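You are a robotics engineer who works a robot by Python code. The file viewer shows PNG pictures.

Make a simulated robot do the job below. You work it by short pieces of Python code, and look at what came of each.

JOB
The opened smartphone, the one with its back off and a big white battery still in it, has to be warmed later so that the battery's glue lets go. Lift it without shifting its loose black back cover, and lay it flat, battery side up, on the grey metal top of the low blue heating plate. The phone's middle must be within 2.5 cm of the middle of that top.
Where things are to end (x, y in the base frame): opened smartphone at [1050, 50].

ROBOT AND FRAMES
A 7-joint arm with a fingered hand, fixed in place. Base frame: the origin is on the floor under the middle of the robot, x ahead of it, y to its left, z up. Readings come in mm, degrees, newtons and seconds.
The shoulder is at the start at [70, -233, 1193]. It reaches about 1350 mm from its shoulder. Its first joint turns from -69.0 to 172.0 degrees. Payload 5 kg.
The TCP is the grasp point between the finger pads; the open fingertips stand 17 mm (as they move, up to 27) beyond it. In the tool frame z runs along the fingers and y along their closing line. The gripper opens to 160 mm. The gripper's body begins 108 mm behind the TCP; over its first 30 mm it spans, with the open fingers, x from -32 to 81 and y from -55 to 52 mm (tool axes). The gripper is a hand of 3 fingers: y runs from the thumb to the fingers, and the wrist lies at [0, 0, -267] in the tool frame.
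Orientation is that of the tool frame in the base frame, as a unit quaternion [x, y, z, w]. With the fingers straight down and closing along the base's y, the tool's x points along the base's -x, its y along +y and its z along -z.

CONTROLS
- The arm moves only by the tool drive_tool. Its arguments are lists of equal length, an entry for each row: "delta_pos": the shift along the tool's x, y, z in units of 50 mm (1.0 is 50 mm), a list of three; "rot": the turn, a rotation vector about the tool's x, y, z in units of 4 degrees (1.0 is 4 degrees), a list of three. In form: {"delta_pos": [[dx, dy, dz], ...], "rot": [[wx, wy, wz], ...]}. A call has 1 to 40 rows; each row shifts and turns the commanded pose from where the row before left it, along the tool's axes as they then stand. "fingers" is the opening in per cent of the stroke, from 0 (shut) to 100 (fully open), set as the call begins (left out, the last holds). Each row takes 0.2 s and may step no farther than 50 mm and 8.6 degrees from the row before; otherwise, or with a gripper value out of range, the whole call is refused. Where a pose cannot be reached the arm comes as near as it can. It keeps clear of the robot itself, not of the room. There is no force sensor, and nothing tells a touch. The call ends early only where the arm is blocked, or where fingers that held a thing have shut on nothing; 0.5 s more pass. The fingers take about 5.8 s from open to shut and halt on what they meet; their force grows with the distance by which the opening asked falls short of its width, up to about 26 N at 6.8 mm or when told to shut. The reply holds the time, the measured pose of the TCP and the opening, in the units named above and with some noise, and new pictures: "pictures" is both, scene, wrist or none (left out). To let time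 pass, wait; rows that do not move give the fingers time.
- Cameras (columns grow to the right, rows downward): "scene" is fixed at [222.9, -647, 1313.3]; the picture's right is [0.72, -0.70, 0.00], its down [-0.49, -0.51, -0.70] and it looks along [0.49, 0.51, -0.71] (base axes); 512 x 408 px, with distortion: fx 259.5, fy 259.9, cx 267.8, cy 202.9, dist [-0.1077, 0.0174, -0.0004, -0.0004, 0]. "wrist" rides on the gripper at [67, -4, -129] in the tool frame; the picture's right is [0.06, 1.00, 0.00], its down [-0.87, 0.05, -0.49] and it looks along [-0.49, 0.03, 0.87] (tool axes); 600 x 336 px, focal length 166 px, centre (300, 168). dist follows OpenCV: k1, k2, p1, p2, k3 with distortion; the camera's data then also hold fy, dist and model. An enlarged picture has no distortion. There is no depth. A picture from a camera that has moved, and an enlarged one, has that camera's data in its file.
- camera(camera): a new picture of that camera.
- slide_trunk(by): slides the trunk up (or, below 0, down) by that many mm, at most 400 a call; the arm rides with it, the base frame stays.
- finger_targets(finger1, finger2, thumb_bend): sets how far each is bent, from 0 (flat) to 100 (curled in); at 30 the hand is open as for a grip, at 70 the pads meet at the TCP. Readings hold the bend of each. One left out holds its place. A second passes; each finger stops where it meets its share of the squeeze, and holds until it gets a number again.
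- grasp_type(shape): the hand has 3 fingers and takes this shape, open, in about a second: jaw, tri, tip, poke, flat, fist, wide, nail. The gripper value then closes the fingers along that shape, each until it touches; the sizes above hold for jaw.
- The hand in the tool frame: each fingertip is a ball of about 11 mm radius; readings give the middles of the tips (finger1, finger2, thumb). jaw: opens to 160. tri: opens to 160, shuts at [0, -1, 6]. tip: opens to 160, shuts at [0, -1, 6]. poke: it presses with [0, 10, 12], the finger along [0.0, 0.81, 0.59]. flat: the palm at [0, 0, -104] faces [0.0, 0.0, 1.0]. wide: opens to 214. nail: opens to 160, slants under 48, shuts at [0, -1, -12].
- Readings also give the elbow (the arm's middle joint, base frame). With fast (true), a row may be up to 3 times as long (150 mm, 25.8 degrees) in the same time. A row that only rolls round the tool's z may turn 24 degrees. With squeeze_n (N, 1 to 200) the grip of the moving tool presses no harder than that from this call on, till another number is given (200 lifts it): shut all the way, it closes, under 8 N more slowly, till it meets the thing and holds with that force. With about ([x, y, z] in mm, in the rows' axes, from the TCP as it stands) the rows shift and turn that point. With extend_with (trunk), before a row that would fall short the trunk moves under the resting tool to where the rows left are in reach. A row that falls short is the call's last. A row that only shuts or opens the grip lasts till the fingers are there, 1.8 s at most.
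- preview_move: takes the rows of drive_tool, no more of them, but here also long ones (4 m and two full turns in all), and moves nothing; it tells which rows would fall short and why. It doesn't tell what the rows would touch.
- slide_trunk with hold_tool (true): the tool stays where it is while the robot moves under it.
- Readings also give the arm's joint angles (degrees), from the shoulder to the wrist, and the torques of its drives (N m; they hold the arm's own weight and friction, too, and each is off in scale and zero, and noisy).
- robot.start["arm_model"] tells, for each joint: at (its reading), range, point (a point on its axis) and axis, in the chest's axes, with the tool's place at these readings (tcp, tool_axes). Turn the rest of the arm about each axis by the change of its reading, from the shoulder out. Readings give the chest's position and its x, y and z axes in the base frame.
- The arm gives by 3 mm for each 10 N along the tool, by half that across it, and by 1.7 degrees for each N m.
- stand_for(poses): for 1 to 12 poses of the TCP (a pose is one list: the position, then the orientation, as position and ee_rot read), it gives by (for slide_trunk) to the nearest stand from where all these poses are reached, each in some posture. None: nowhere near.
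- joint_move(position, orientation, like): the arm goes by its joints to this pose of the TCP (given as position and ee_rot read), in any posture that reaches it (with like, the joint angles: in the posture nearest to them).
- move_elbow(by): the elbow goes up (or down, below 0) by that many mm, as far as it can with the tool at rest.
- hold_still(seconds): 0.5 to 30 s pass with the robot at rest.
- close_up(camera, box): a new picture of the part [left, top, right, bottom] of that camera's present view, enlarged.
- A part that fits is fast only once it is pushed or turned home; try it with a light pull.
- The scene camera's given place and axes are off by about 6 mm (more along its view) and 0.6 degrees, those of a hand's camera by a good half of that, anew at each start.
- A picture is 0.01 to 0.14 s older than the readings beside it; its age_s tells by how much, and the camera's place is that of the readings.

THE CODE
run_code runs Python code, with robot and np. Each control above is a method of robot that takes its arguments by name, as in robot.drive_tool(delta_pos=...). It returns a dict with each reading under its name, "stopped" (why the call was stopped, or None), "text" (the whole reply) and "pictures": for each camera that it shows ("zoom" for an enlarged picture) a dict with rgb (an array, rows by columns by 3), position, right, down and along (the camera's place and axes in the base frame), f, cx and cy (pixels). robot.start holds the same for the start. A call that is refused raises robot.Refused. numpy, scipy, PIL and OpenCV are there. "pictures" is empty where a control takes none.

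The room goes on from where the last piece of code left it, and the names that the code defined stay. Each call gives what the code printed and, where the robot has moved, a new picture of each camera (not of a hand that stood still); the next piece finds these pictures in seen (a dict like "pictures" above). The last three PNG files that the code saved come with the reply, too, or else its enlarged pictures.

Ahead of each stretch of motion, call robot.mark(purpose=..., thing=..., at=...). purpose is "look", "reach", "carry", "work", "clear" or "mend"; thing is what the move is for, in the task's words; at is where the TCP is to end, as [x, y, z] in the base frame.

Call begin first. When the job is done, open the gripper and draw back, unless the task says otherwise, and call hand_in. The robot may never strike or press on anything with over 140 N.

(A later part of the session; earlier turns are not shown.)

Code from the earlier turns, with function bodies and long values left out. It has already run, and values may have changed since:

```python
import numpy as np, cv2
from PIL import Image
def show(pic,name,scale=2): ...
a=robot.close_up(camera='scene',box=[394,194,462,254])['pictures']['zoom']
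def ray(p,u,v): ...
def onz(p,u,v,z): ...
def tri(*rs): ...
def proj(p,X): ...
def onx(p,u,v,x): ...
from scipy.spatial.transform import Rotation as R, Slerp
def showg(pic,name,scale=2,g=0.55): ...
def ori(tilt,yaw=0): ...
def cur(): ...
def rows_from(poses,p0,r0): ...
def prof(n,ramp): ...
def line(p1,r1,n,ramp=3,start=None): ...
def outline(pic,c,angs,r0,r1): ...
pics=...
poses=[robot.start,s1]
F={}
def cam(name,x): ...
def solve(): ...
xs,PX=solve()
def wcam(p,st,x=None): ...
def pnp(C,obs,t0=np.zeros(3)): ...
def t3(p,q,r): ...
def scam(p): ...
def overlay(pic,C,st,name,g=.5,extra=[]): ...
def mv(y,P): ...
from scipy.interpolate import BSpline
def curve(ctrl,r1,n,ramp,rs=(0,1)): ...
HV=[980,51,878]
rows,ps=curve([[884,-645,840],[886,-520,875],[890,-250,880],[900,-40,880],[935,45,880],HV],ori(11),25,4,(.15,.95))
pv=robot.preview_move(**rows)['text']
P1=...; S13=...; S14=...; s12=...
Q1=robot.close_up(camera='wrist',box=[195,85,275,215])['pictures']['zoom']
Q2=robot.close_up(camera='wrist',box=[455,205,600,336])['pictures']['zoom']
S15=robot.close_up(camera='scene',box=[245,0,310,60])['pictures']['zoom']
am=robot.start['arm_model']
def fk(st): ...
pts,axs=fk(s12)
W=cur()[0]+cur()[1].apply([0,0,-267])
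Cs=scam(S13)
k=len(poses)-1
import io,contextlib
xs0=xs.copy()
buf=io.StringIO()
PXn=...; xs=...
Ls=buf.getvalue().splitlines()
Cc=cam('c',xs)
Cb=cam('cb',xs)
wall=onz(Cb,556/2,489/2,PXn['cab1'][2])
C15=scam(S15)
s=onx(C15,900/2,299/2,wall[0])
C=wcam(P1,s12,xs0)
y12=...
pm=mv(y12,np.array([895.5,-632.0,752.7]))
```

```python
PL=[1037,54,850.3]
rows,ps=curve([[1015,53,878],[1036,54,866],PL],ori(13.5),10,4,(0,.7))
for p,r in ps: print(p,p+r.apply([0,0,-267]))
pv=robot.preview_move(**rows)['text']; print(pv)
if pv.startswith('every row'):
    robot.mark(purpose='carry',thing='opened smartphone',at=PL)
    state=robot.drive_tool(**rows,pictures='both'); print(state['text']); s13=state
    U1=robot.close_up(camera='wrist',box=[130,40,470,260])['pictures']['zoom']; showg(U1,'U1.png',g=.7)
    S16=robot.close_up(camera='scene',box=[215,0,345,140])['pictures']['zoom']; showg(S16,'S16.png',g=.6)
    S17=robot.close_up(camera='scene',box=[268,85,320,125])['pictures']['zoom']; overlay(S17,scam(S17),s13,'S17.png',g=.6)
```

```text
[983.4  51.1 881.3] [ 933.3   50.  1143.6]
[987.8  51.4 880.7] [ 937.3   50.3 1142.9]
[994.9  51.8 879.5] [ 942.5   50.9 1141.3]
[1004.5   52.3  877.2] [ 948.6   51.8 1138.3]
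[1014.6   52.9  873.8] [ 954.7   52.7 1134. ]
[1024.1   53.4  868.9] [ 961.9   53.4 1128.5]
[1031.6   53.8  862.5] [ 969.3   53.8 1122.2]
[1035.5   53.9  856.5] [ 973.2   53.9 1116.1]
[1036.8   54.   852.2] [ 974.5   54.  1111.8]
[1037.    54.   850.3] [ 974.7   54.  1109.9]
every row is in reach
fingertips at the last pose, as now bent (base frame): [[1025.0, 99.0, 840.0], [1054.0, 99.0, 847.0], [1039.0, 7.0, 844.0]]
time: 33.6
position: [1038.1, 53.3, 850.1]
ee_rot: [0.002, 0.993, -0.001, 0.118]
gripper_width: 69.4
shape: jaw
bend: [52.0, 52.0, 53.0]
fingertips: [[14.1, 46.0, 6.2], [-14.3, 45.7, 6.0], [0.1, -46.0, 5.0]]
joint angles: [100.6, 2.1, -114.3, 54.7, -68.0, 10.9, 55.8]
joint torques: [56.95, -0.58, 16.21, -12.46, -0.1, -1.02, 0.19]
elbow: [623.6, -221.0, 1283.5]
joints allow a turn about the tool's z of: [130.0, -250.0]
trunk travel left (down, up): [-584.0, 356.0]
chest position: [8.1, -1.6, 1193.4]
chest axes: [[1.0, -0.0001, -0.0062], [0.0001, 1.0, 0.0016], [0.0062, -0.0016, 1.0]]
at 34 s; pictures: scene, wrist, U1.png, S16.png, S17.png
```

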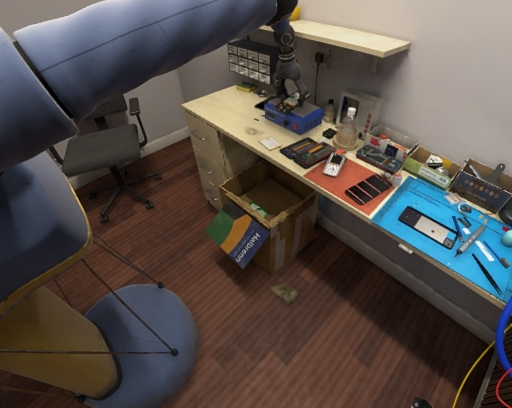

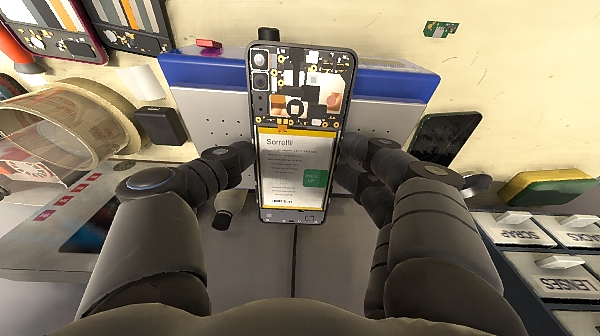

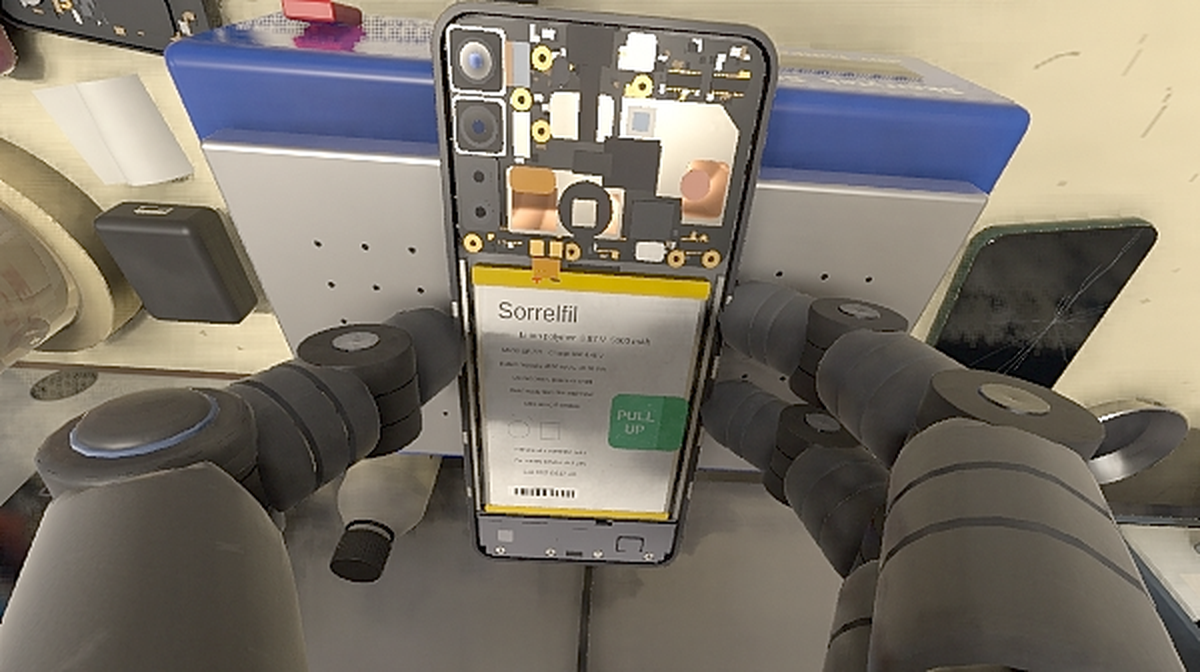

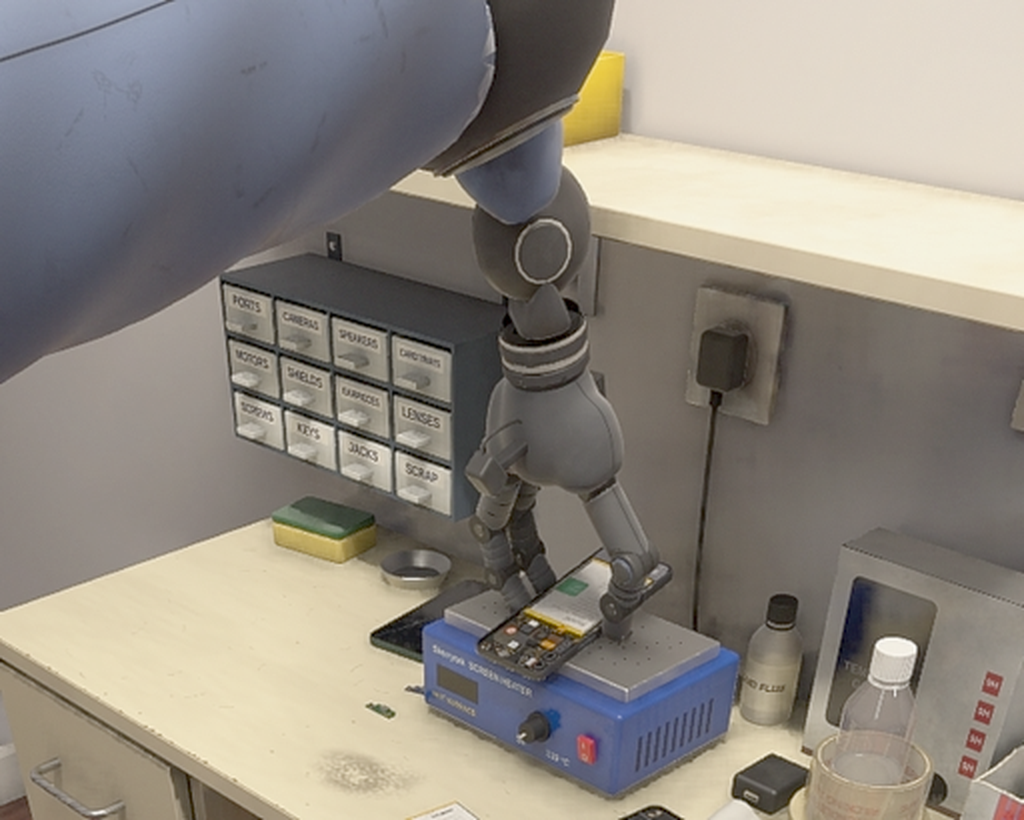

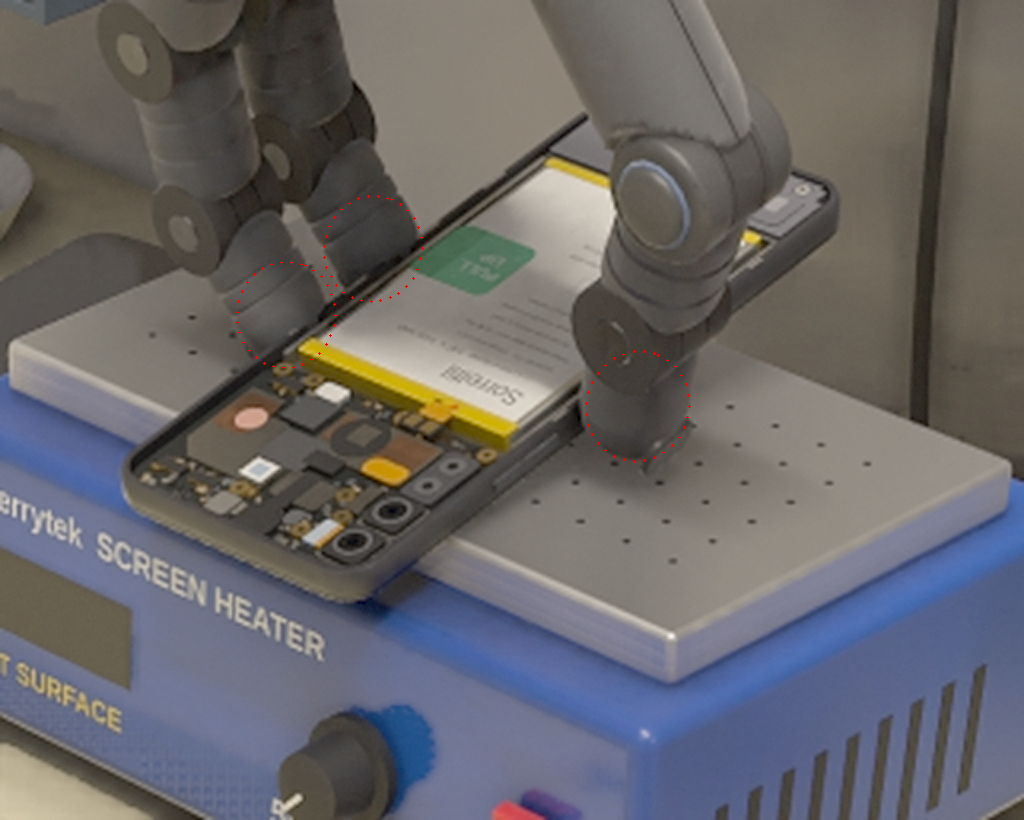

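```python
robot.mark(purpose='carry',thing='opened smartphone',at=PL)
state=robot.drive_tool(delta_pos=[[0,0,0]]*2,rot=[[0,0,0]]*2,fingers=42,squeeze_n=1,pictures='both'); print(state['text']); s14=state
V1=robot.close_up(camera='wrist',box=[130,40,470,260])['pictures']['zoom']; showg(V1,'V1.png',g=.7)
S18=robot.close_up(camera='scene',box=[268,85,320,125])['pictures']['zoom']; overlay(S18,scam(S18),s14,'S18.png',g=.6)
```

```text
time: 34.5
position: [1038.2, 53.2, 849.7]
ee_rot: [0.002, 0.993, 0.0, 0.118]
gripper_width: 71.1
shape: jaw
bend: [52.0, 52.0, 52.0]
fingertips: [[14.1, 46.0, 6.2], [-14.5, 46.5, 6.7], [-0.3, -47.8, 5.0]]
joint angles: [100.5, 2.1, -114.3, 54.6, -67.9, 11.0, 55.7]
joint torques: [56.16, -1.66, 17.19, -12.03, 0.06, -0.84, 0.21]
elbow: [628.7, -221.2, 1282.3]
joints allow a turn about the tool's z of: [130.0, -250.0]
trunk travel left (down, up): [-584.0, 356.0]
chest position: [7.8, -1.7, 1193.4]
chest axes: [[1.0, 0.0, -0.0058], [0.0, 1.0, 0.0016], [0.0058, -0.0016, 1.0]]
at 35 s; pictures: scene, wrist, V1.png, S18.png
```

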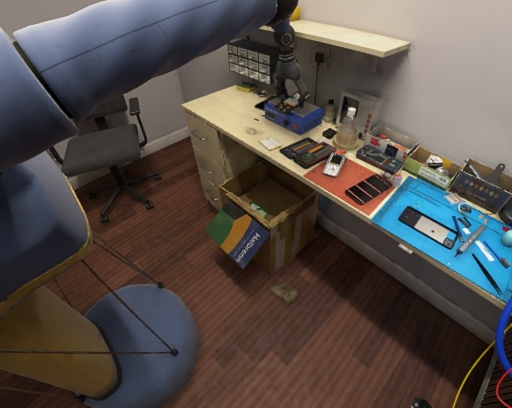

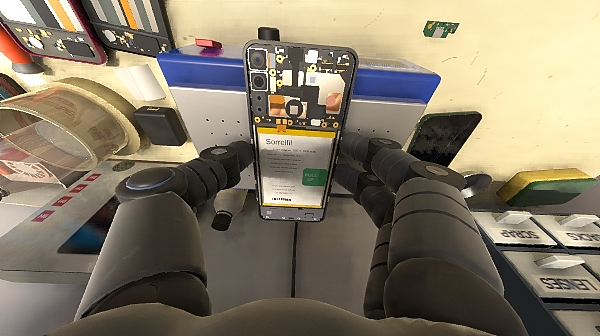

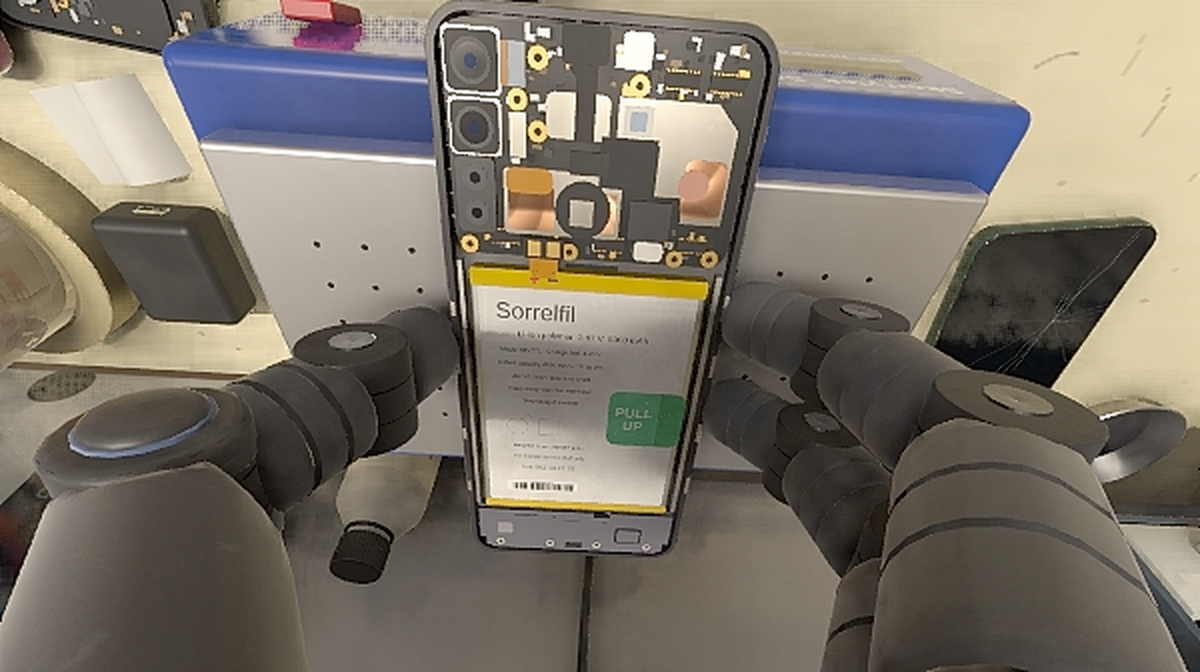

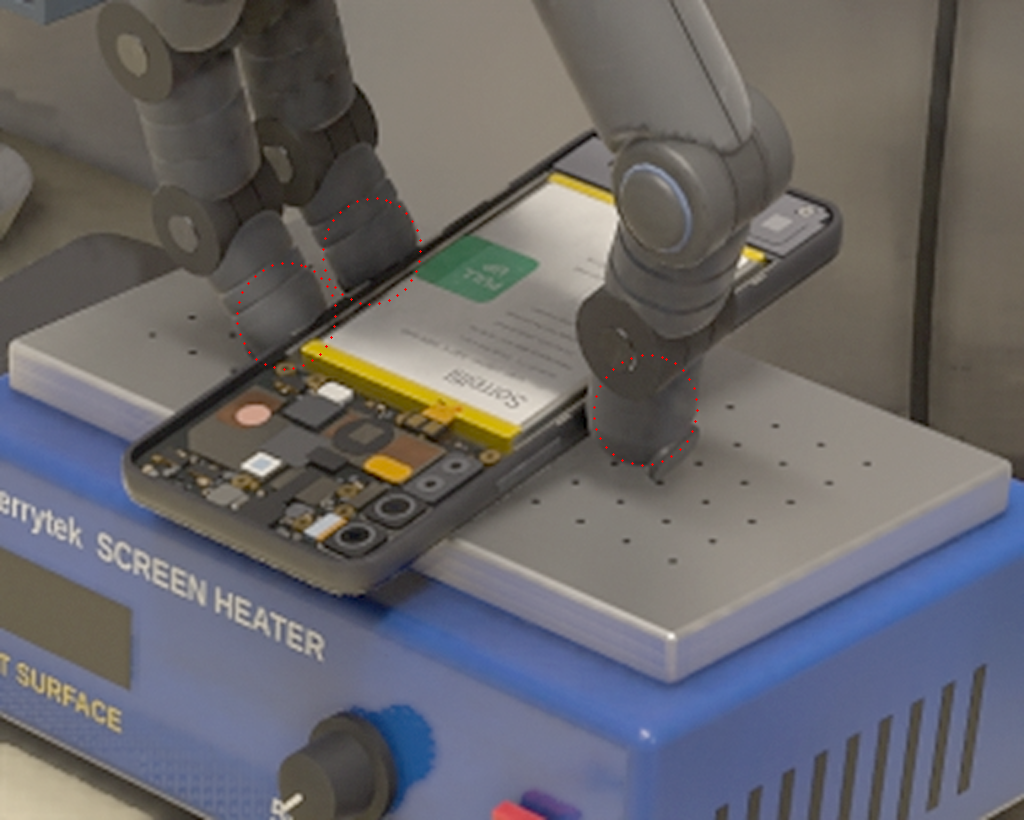

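```python
V2=robot.close_up(camera='wrist',box=[130,25,470,260])['pictures']['zoom']; showg(V2,'V2.png',g=.7)
S19=robot.close_up(camera='scene',box=[268,85,320,125])['pictures']['zoom']; showg(S19,'S19.png',g=.6)
```

```text
at 35 s; pictures: V2.png, S19.png
```

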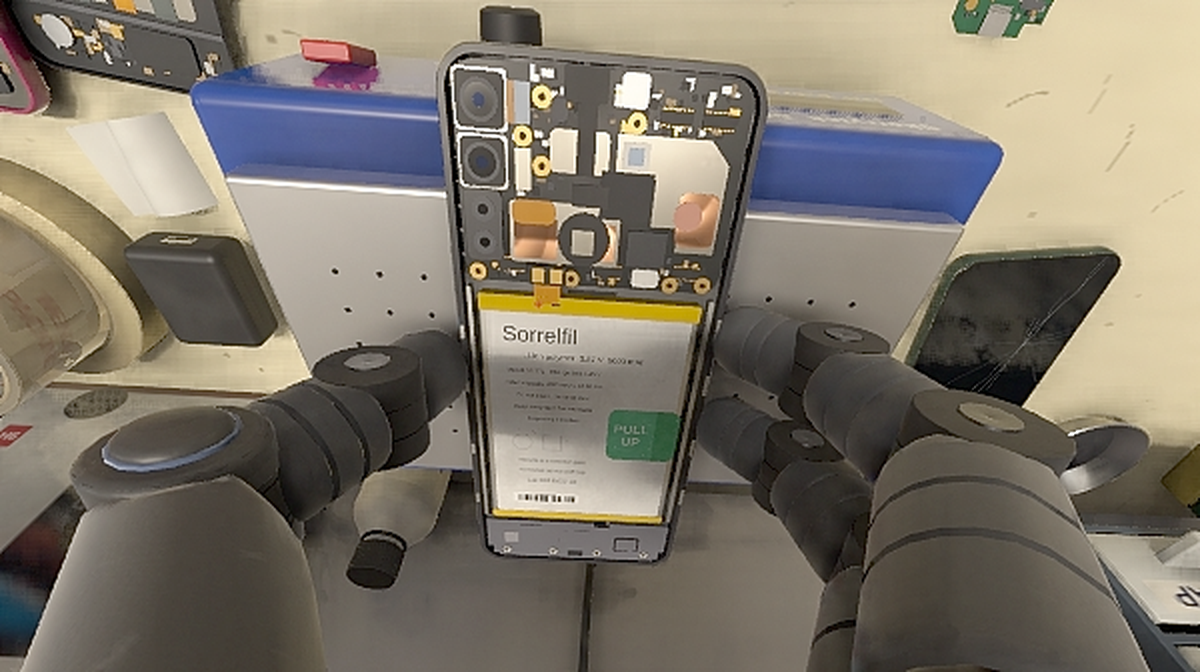

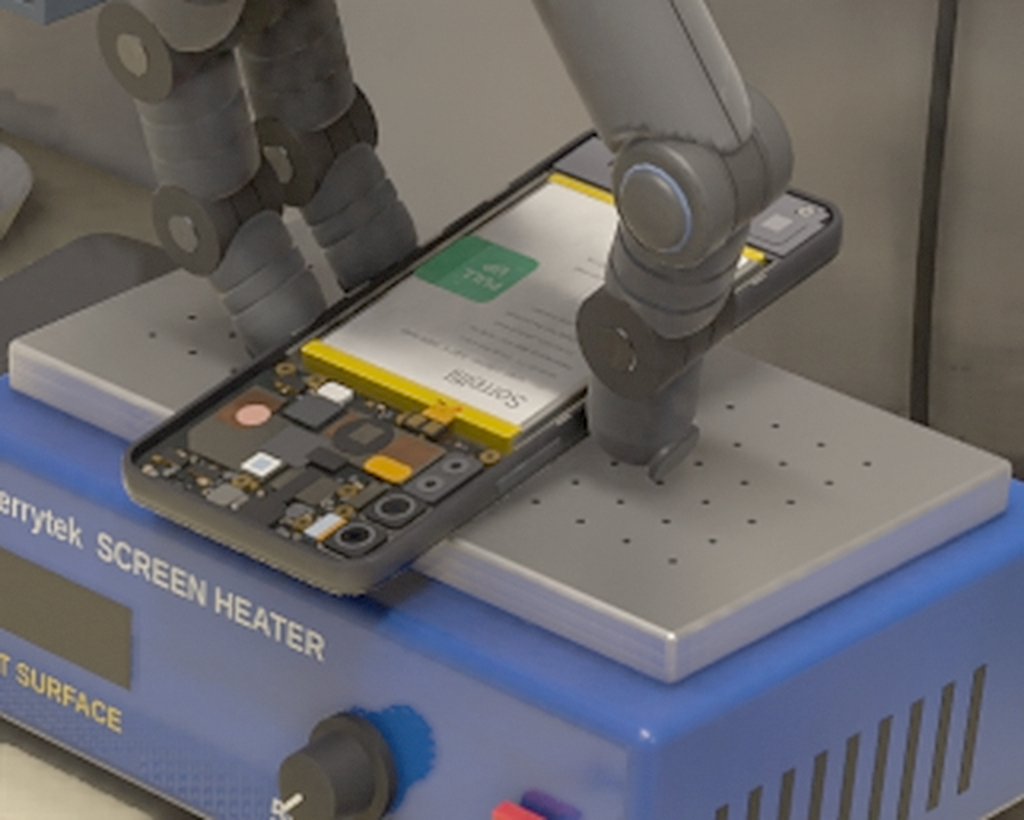

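```python
robot.mark(purpose='clear',thing='opened smartphone',at=PL)
state=robot.drive_tool(delta_pos=[[0,0,0]],rot=[[0,0,0]],fingers=58,pictures='both'); print(state['text']); s15=state
V3=robot.close_up(camera='wrist',box=[130,25,470,260])['pictures']['zoom']; showg(V3,'V3.png',g=.7)
S20=robot.close_up(camera='scene',box=[268,85,320,125])['pictures']['zoom']; showg(S20,'S20.png',g=.6)
```

```text
time: 35.7
position: [1037.8, 52.9, 850.9]
ee_rot: [0.003, 0.993, 0.002, 0.118]
gripper_width: 94.3
shape: jaw
bend: [45.0, 47.0, 47.0]
fingertips: [[15.3, 59.5, 6.1], [-15.0, 56.3, 7.2], [-0.2, -58.8, 5.0]]
joint angles: [101.0, 2.1, -115.5, 55.1, -66.9, 11.8, 56.5]
joint torques: [55.36, -1.48, 17.21, -11.51, -0.05, -0.62, 0.15]
elbow: [625.7, -218.6, 1282.0]
joints allow a turn about the tool's z of: [130.0, -250.0]
trunk travel left (down, up): [-584.0, 356.0]
chest position: [7.6, -1.7, 1193.7]
chest axes: [[1.0, 0.0, -0.0057], [0.0, 1.0, 0.0017], [0.0057, -0.0017, 1.0]]
at 36 s; pictures: scene, wrist, V3.png, S20.png
```

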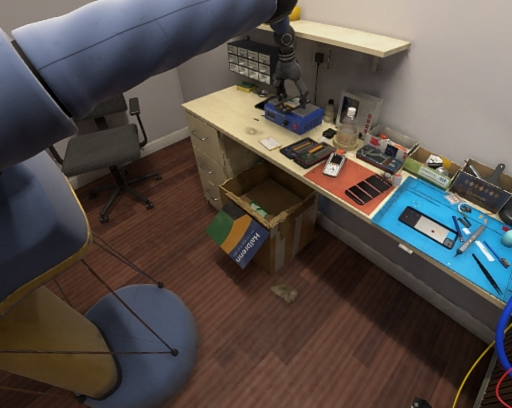

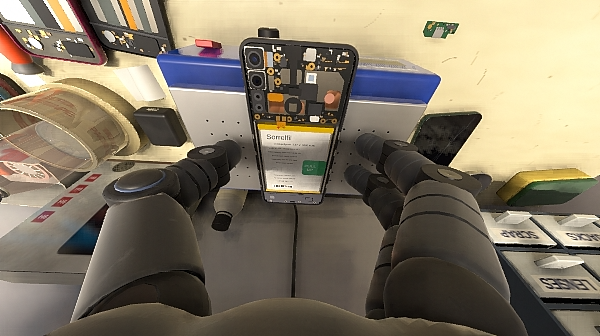

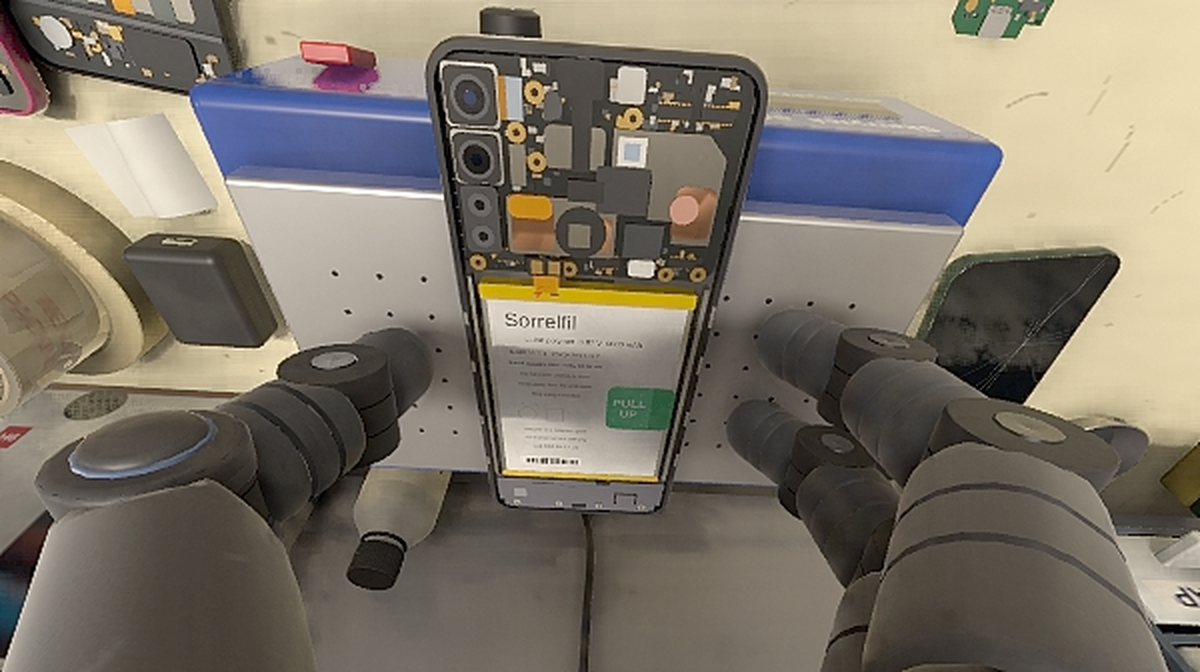

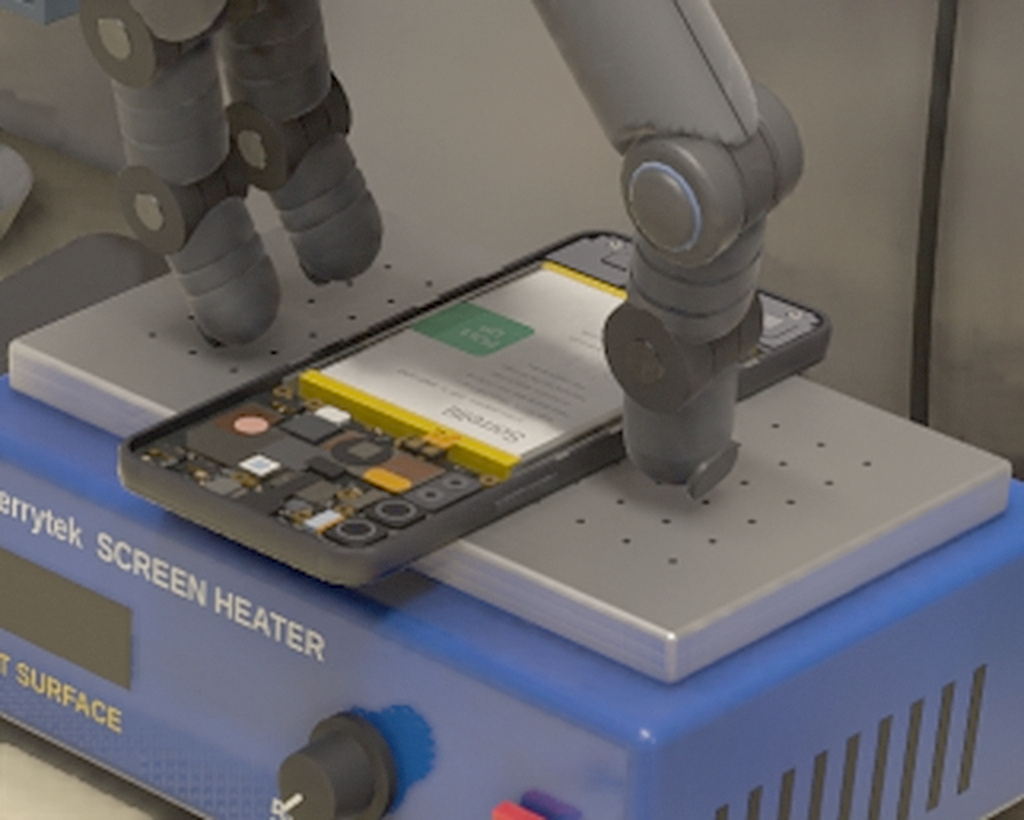

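```python
C=wcam(V3,s15,xs0)
y15=pnp(C,dict(scr1=(641,507),scr2=(598,505),scr3=(558,503),scr4=(516,501),g1=(698,274),g2=(665,273),g3=(478,262),g4=(536,161),g5=(516,131),g6=(535,92),g7=(632,118),bsq=(632,152),pink=(683,210)),t0=np.array([143,683,76.]))
pm=mv(y15,np.array([895.5,-632.0,752.7])); print('phone middle',pm)
c1_,c2_=onz(C,227/2,180/2,pm[2]),onz(C,963/2,227/2,pm[2]); f1=onz(C,440/2,468/2,pm[2]); f2=onz(C,720/2,483/2,pm[2]); print(c1_,c2_,f1,f2)
pc=np.array([(c1_[0]+c2_[0]+f1[0]+f2[0])/4,(c1_[1]+c2_[1])/2]); print('top middle',pc,'off',np.linalg.norm(pm[:2]-pc),np.linalg.norm(pm[:2]-[1050,50]))
```

```text
shift [142.8 683.8  76.3] rot [0.  0.  1.2] rms 0.6
phone middle [1038.3   51.8  829. ]
[991.5 -43.3 829. ] [990.8 152.3 829. ] [1104.1   -7.3  829. ] [1105.2  112.5  829. ]
top middle [1047.9   54.5] off 9.974375221511872 11.829343002479245
at 36 s; pictures: none, as the robot has not moved
```

```python
OUT=[880,53,960]
rows,ps=curve([[1026,53,895],[975,53,940],OUT],cur()[1],9,3)
pv=robot.preview_move(**rows)['text']; print(pv)
if pv.startswith('every row'):
    robot.mark(purpose='clear',thing='opened smartphone',at=OUT)
    state=robot.drive_tool(**rows,fingers=80,squeeze_n=200,pictures='both'); print(state['text'])
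    Z1=robot.close_up(camera='scene',box=[250,80,340,150])['pictures']['zoom']; show(Z1,'Z1.png')
    Z2=robot.close_up(camera='scene',box=[394,194,462,254])['pictures']['zoom']
    Image.fromarray(np.hstack([a['rgb'],Z2['rgb'],((a['rgb'].astype(int)+Z2['rgb'])//2).astype(np.uint8)])).save('Z2.png')
    Z3=robot.close_up(camera='scene',box=[170,0,420,200])['pictures']['zoom']; show(Z3,'Z3.png')
```

```text
every row is in reach
fingertips at the last pose, as now bent (base frame): [[867.0, 114.0, 949.0], [897.0, 110.0, 955.0], [881.0, -5.0, 953.0]]
time: 38.1
position: [878.9, 52.8, 958.1]
ee_rot: [0.003, 0.993, -0.002, 0.119]
gripper_width: 129.2
shape: jaw
bend: [38.0, 38.0, 38.0]
fingertips: [[15.0, 74.3, 7.0], [-15.2, 75.0, 6.6], [-0.2, -75.4, 4.7]]
joint angles: [114.6, 11.0, -114.2, 87.8, -68.5, 11.2, 76.9]
joint torques: [50.7, 0.14, 21.13, -14.06, -0.3, -0.93, 0.22]
elbow: [583.8, -306.6, 1413.3]
joints allow a turn about the tool's z of: [100.0, -260.0]
trunk travel left (down, up): [-584.0, 356.0]
chest position: [6.1, -2.4, 1195.3]
chest axes: [[1.0, -0.0001, -0.0054], [0.0001, 1.0, 0.002], [0.0054, -0.002, 1.0]]
at 38 s; pictures: scene, wrist, Z1.png, Z2.png, Z3.png
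```

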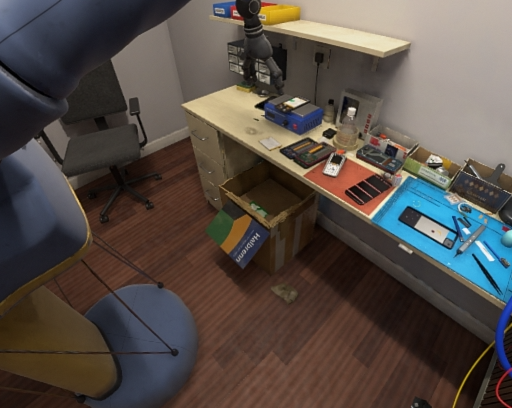

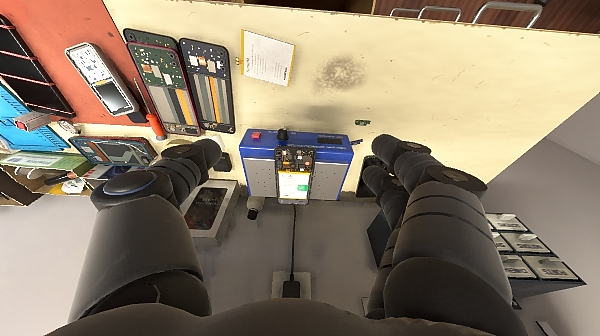

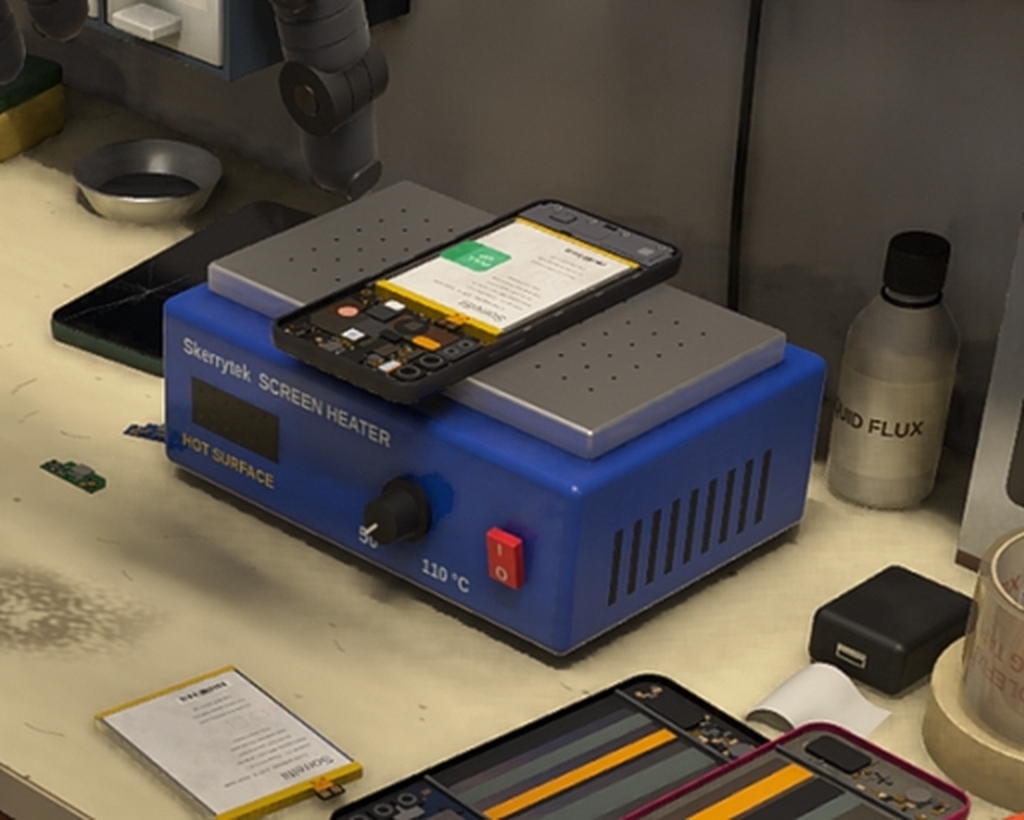

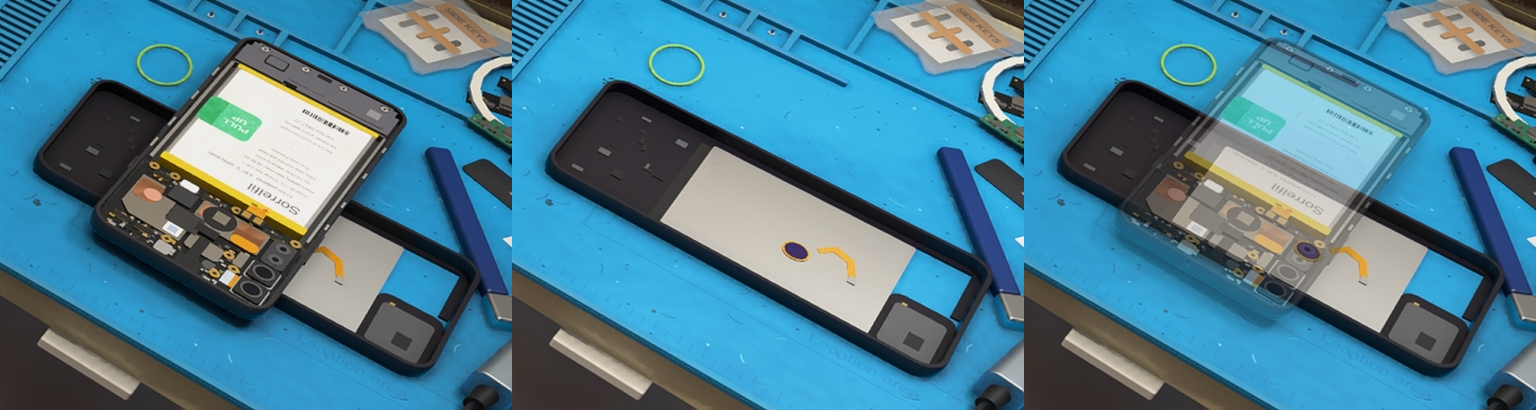

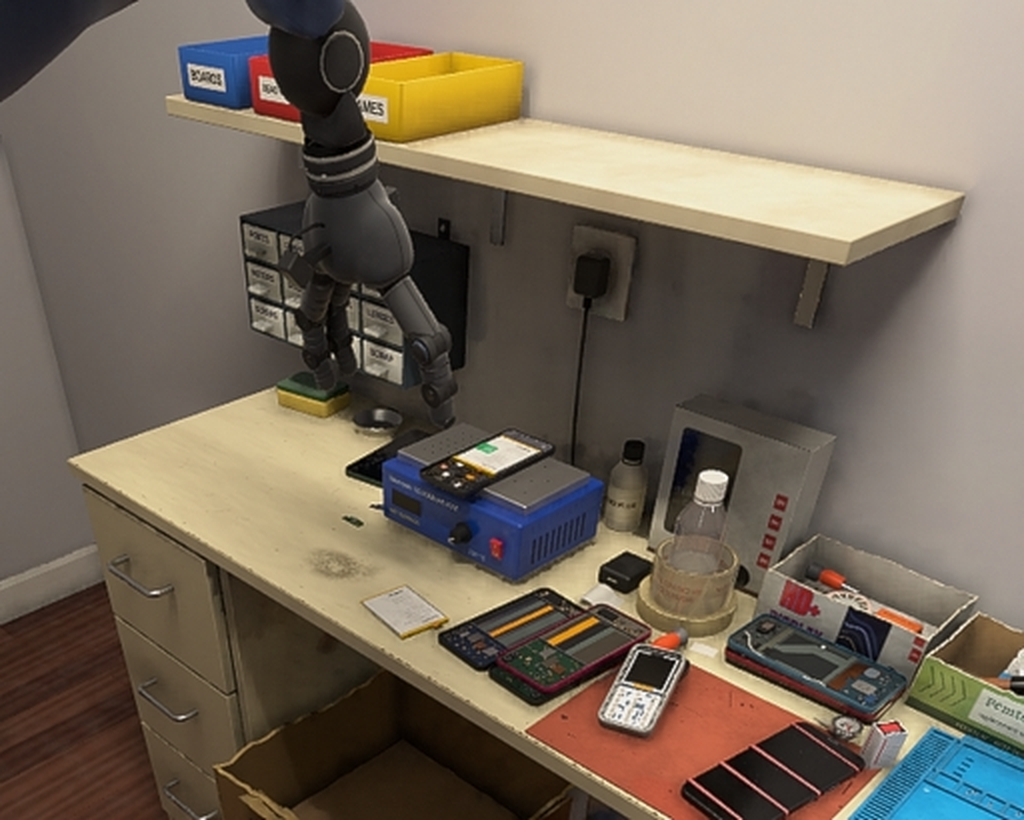

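Request:
hand_in()

```text
Handed in.
```

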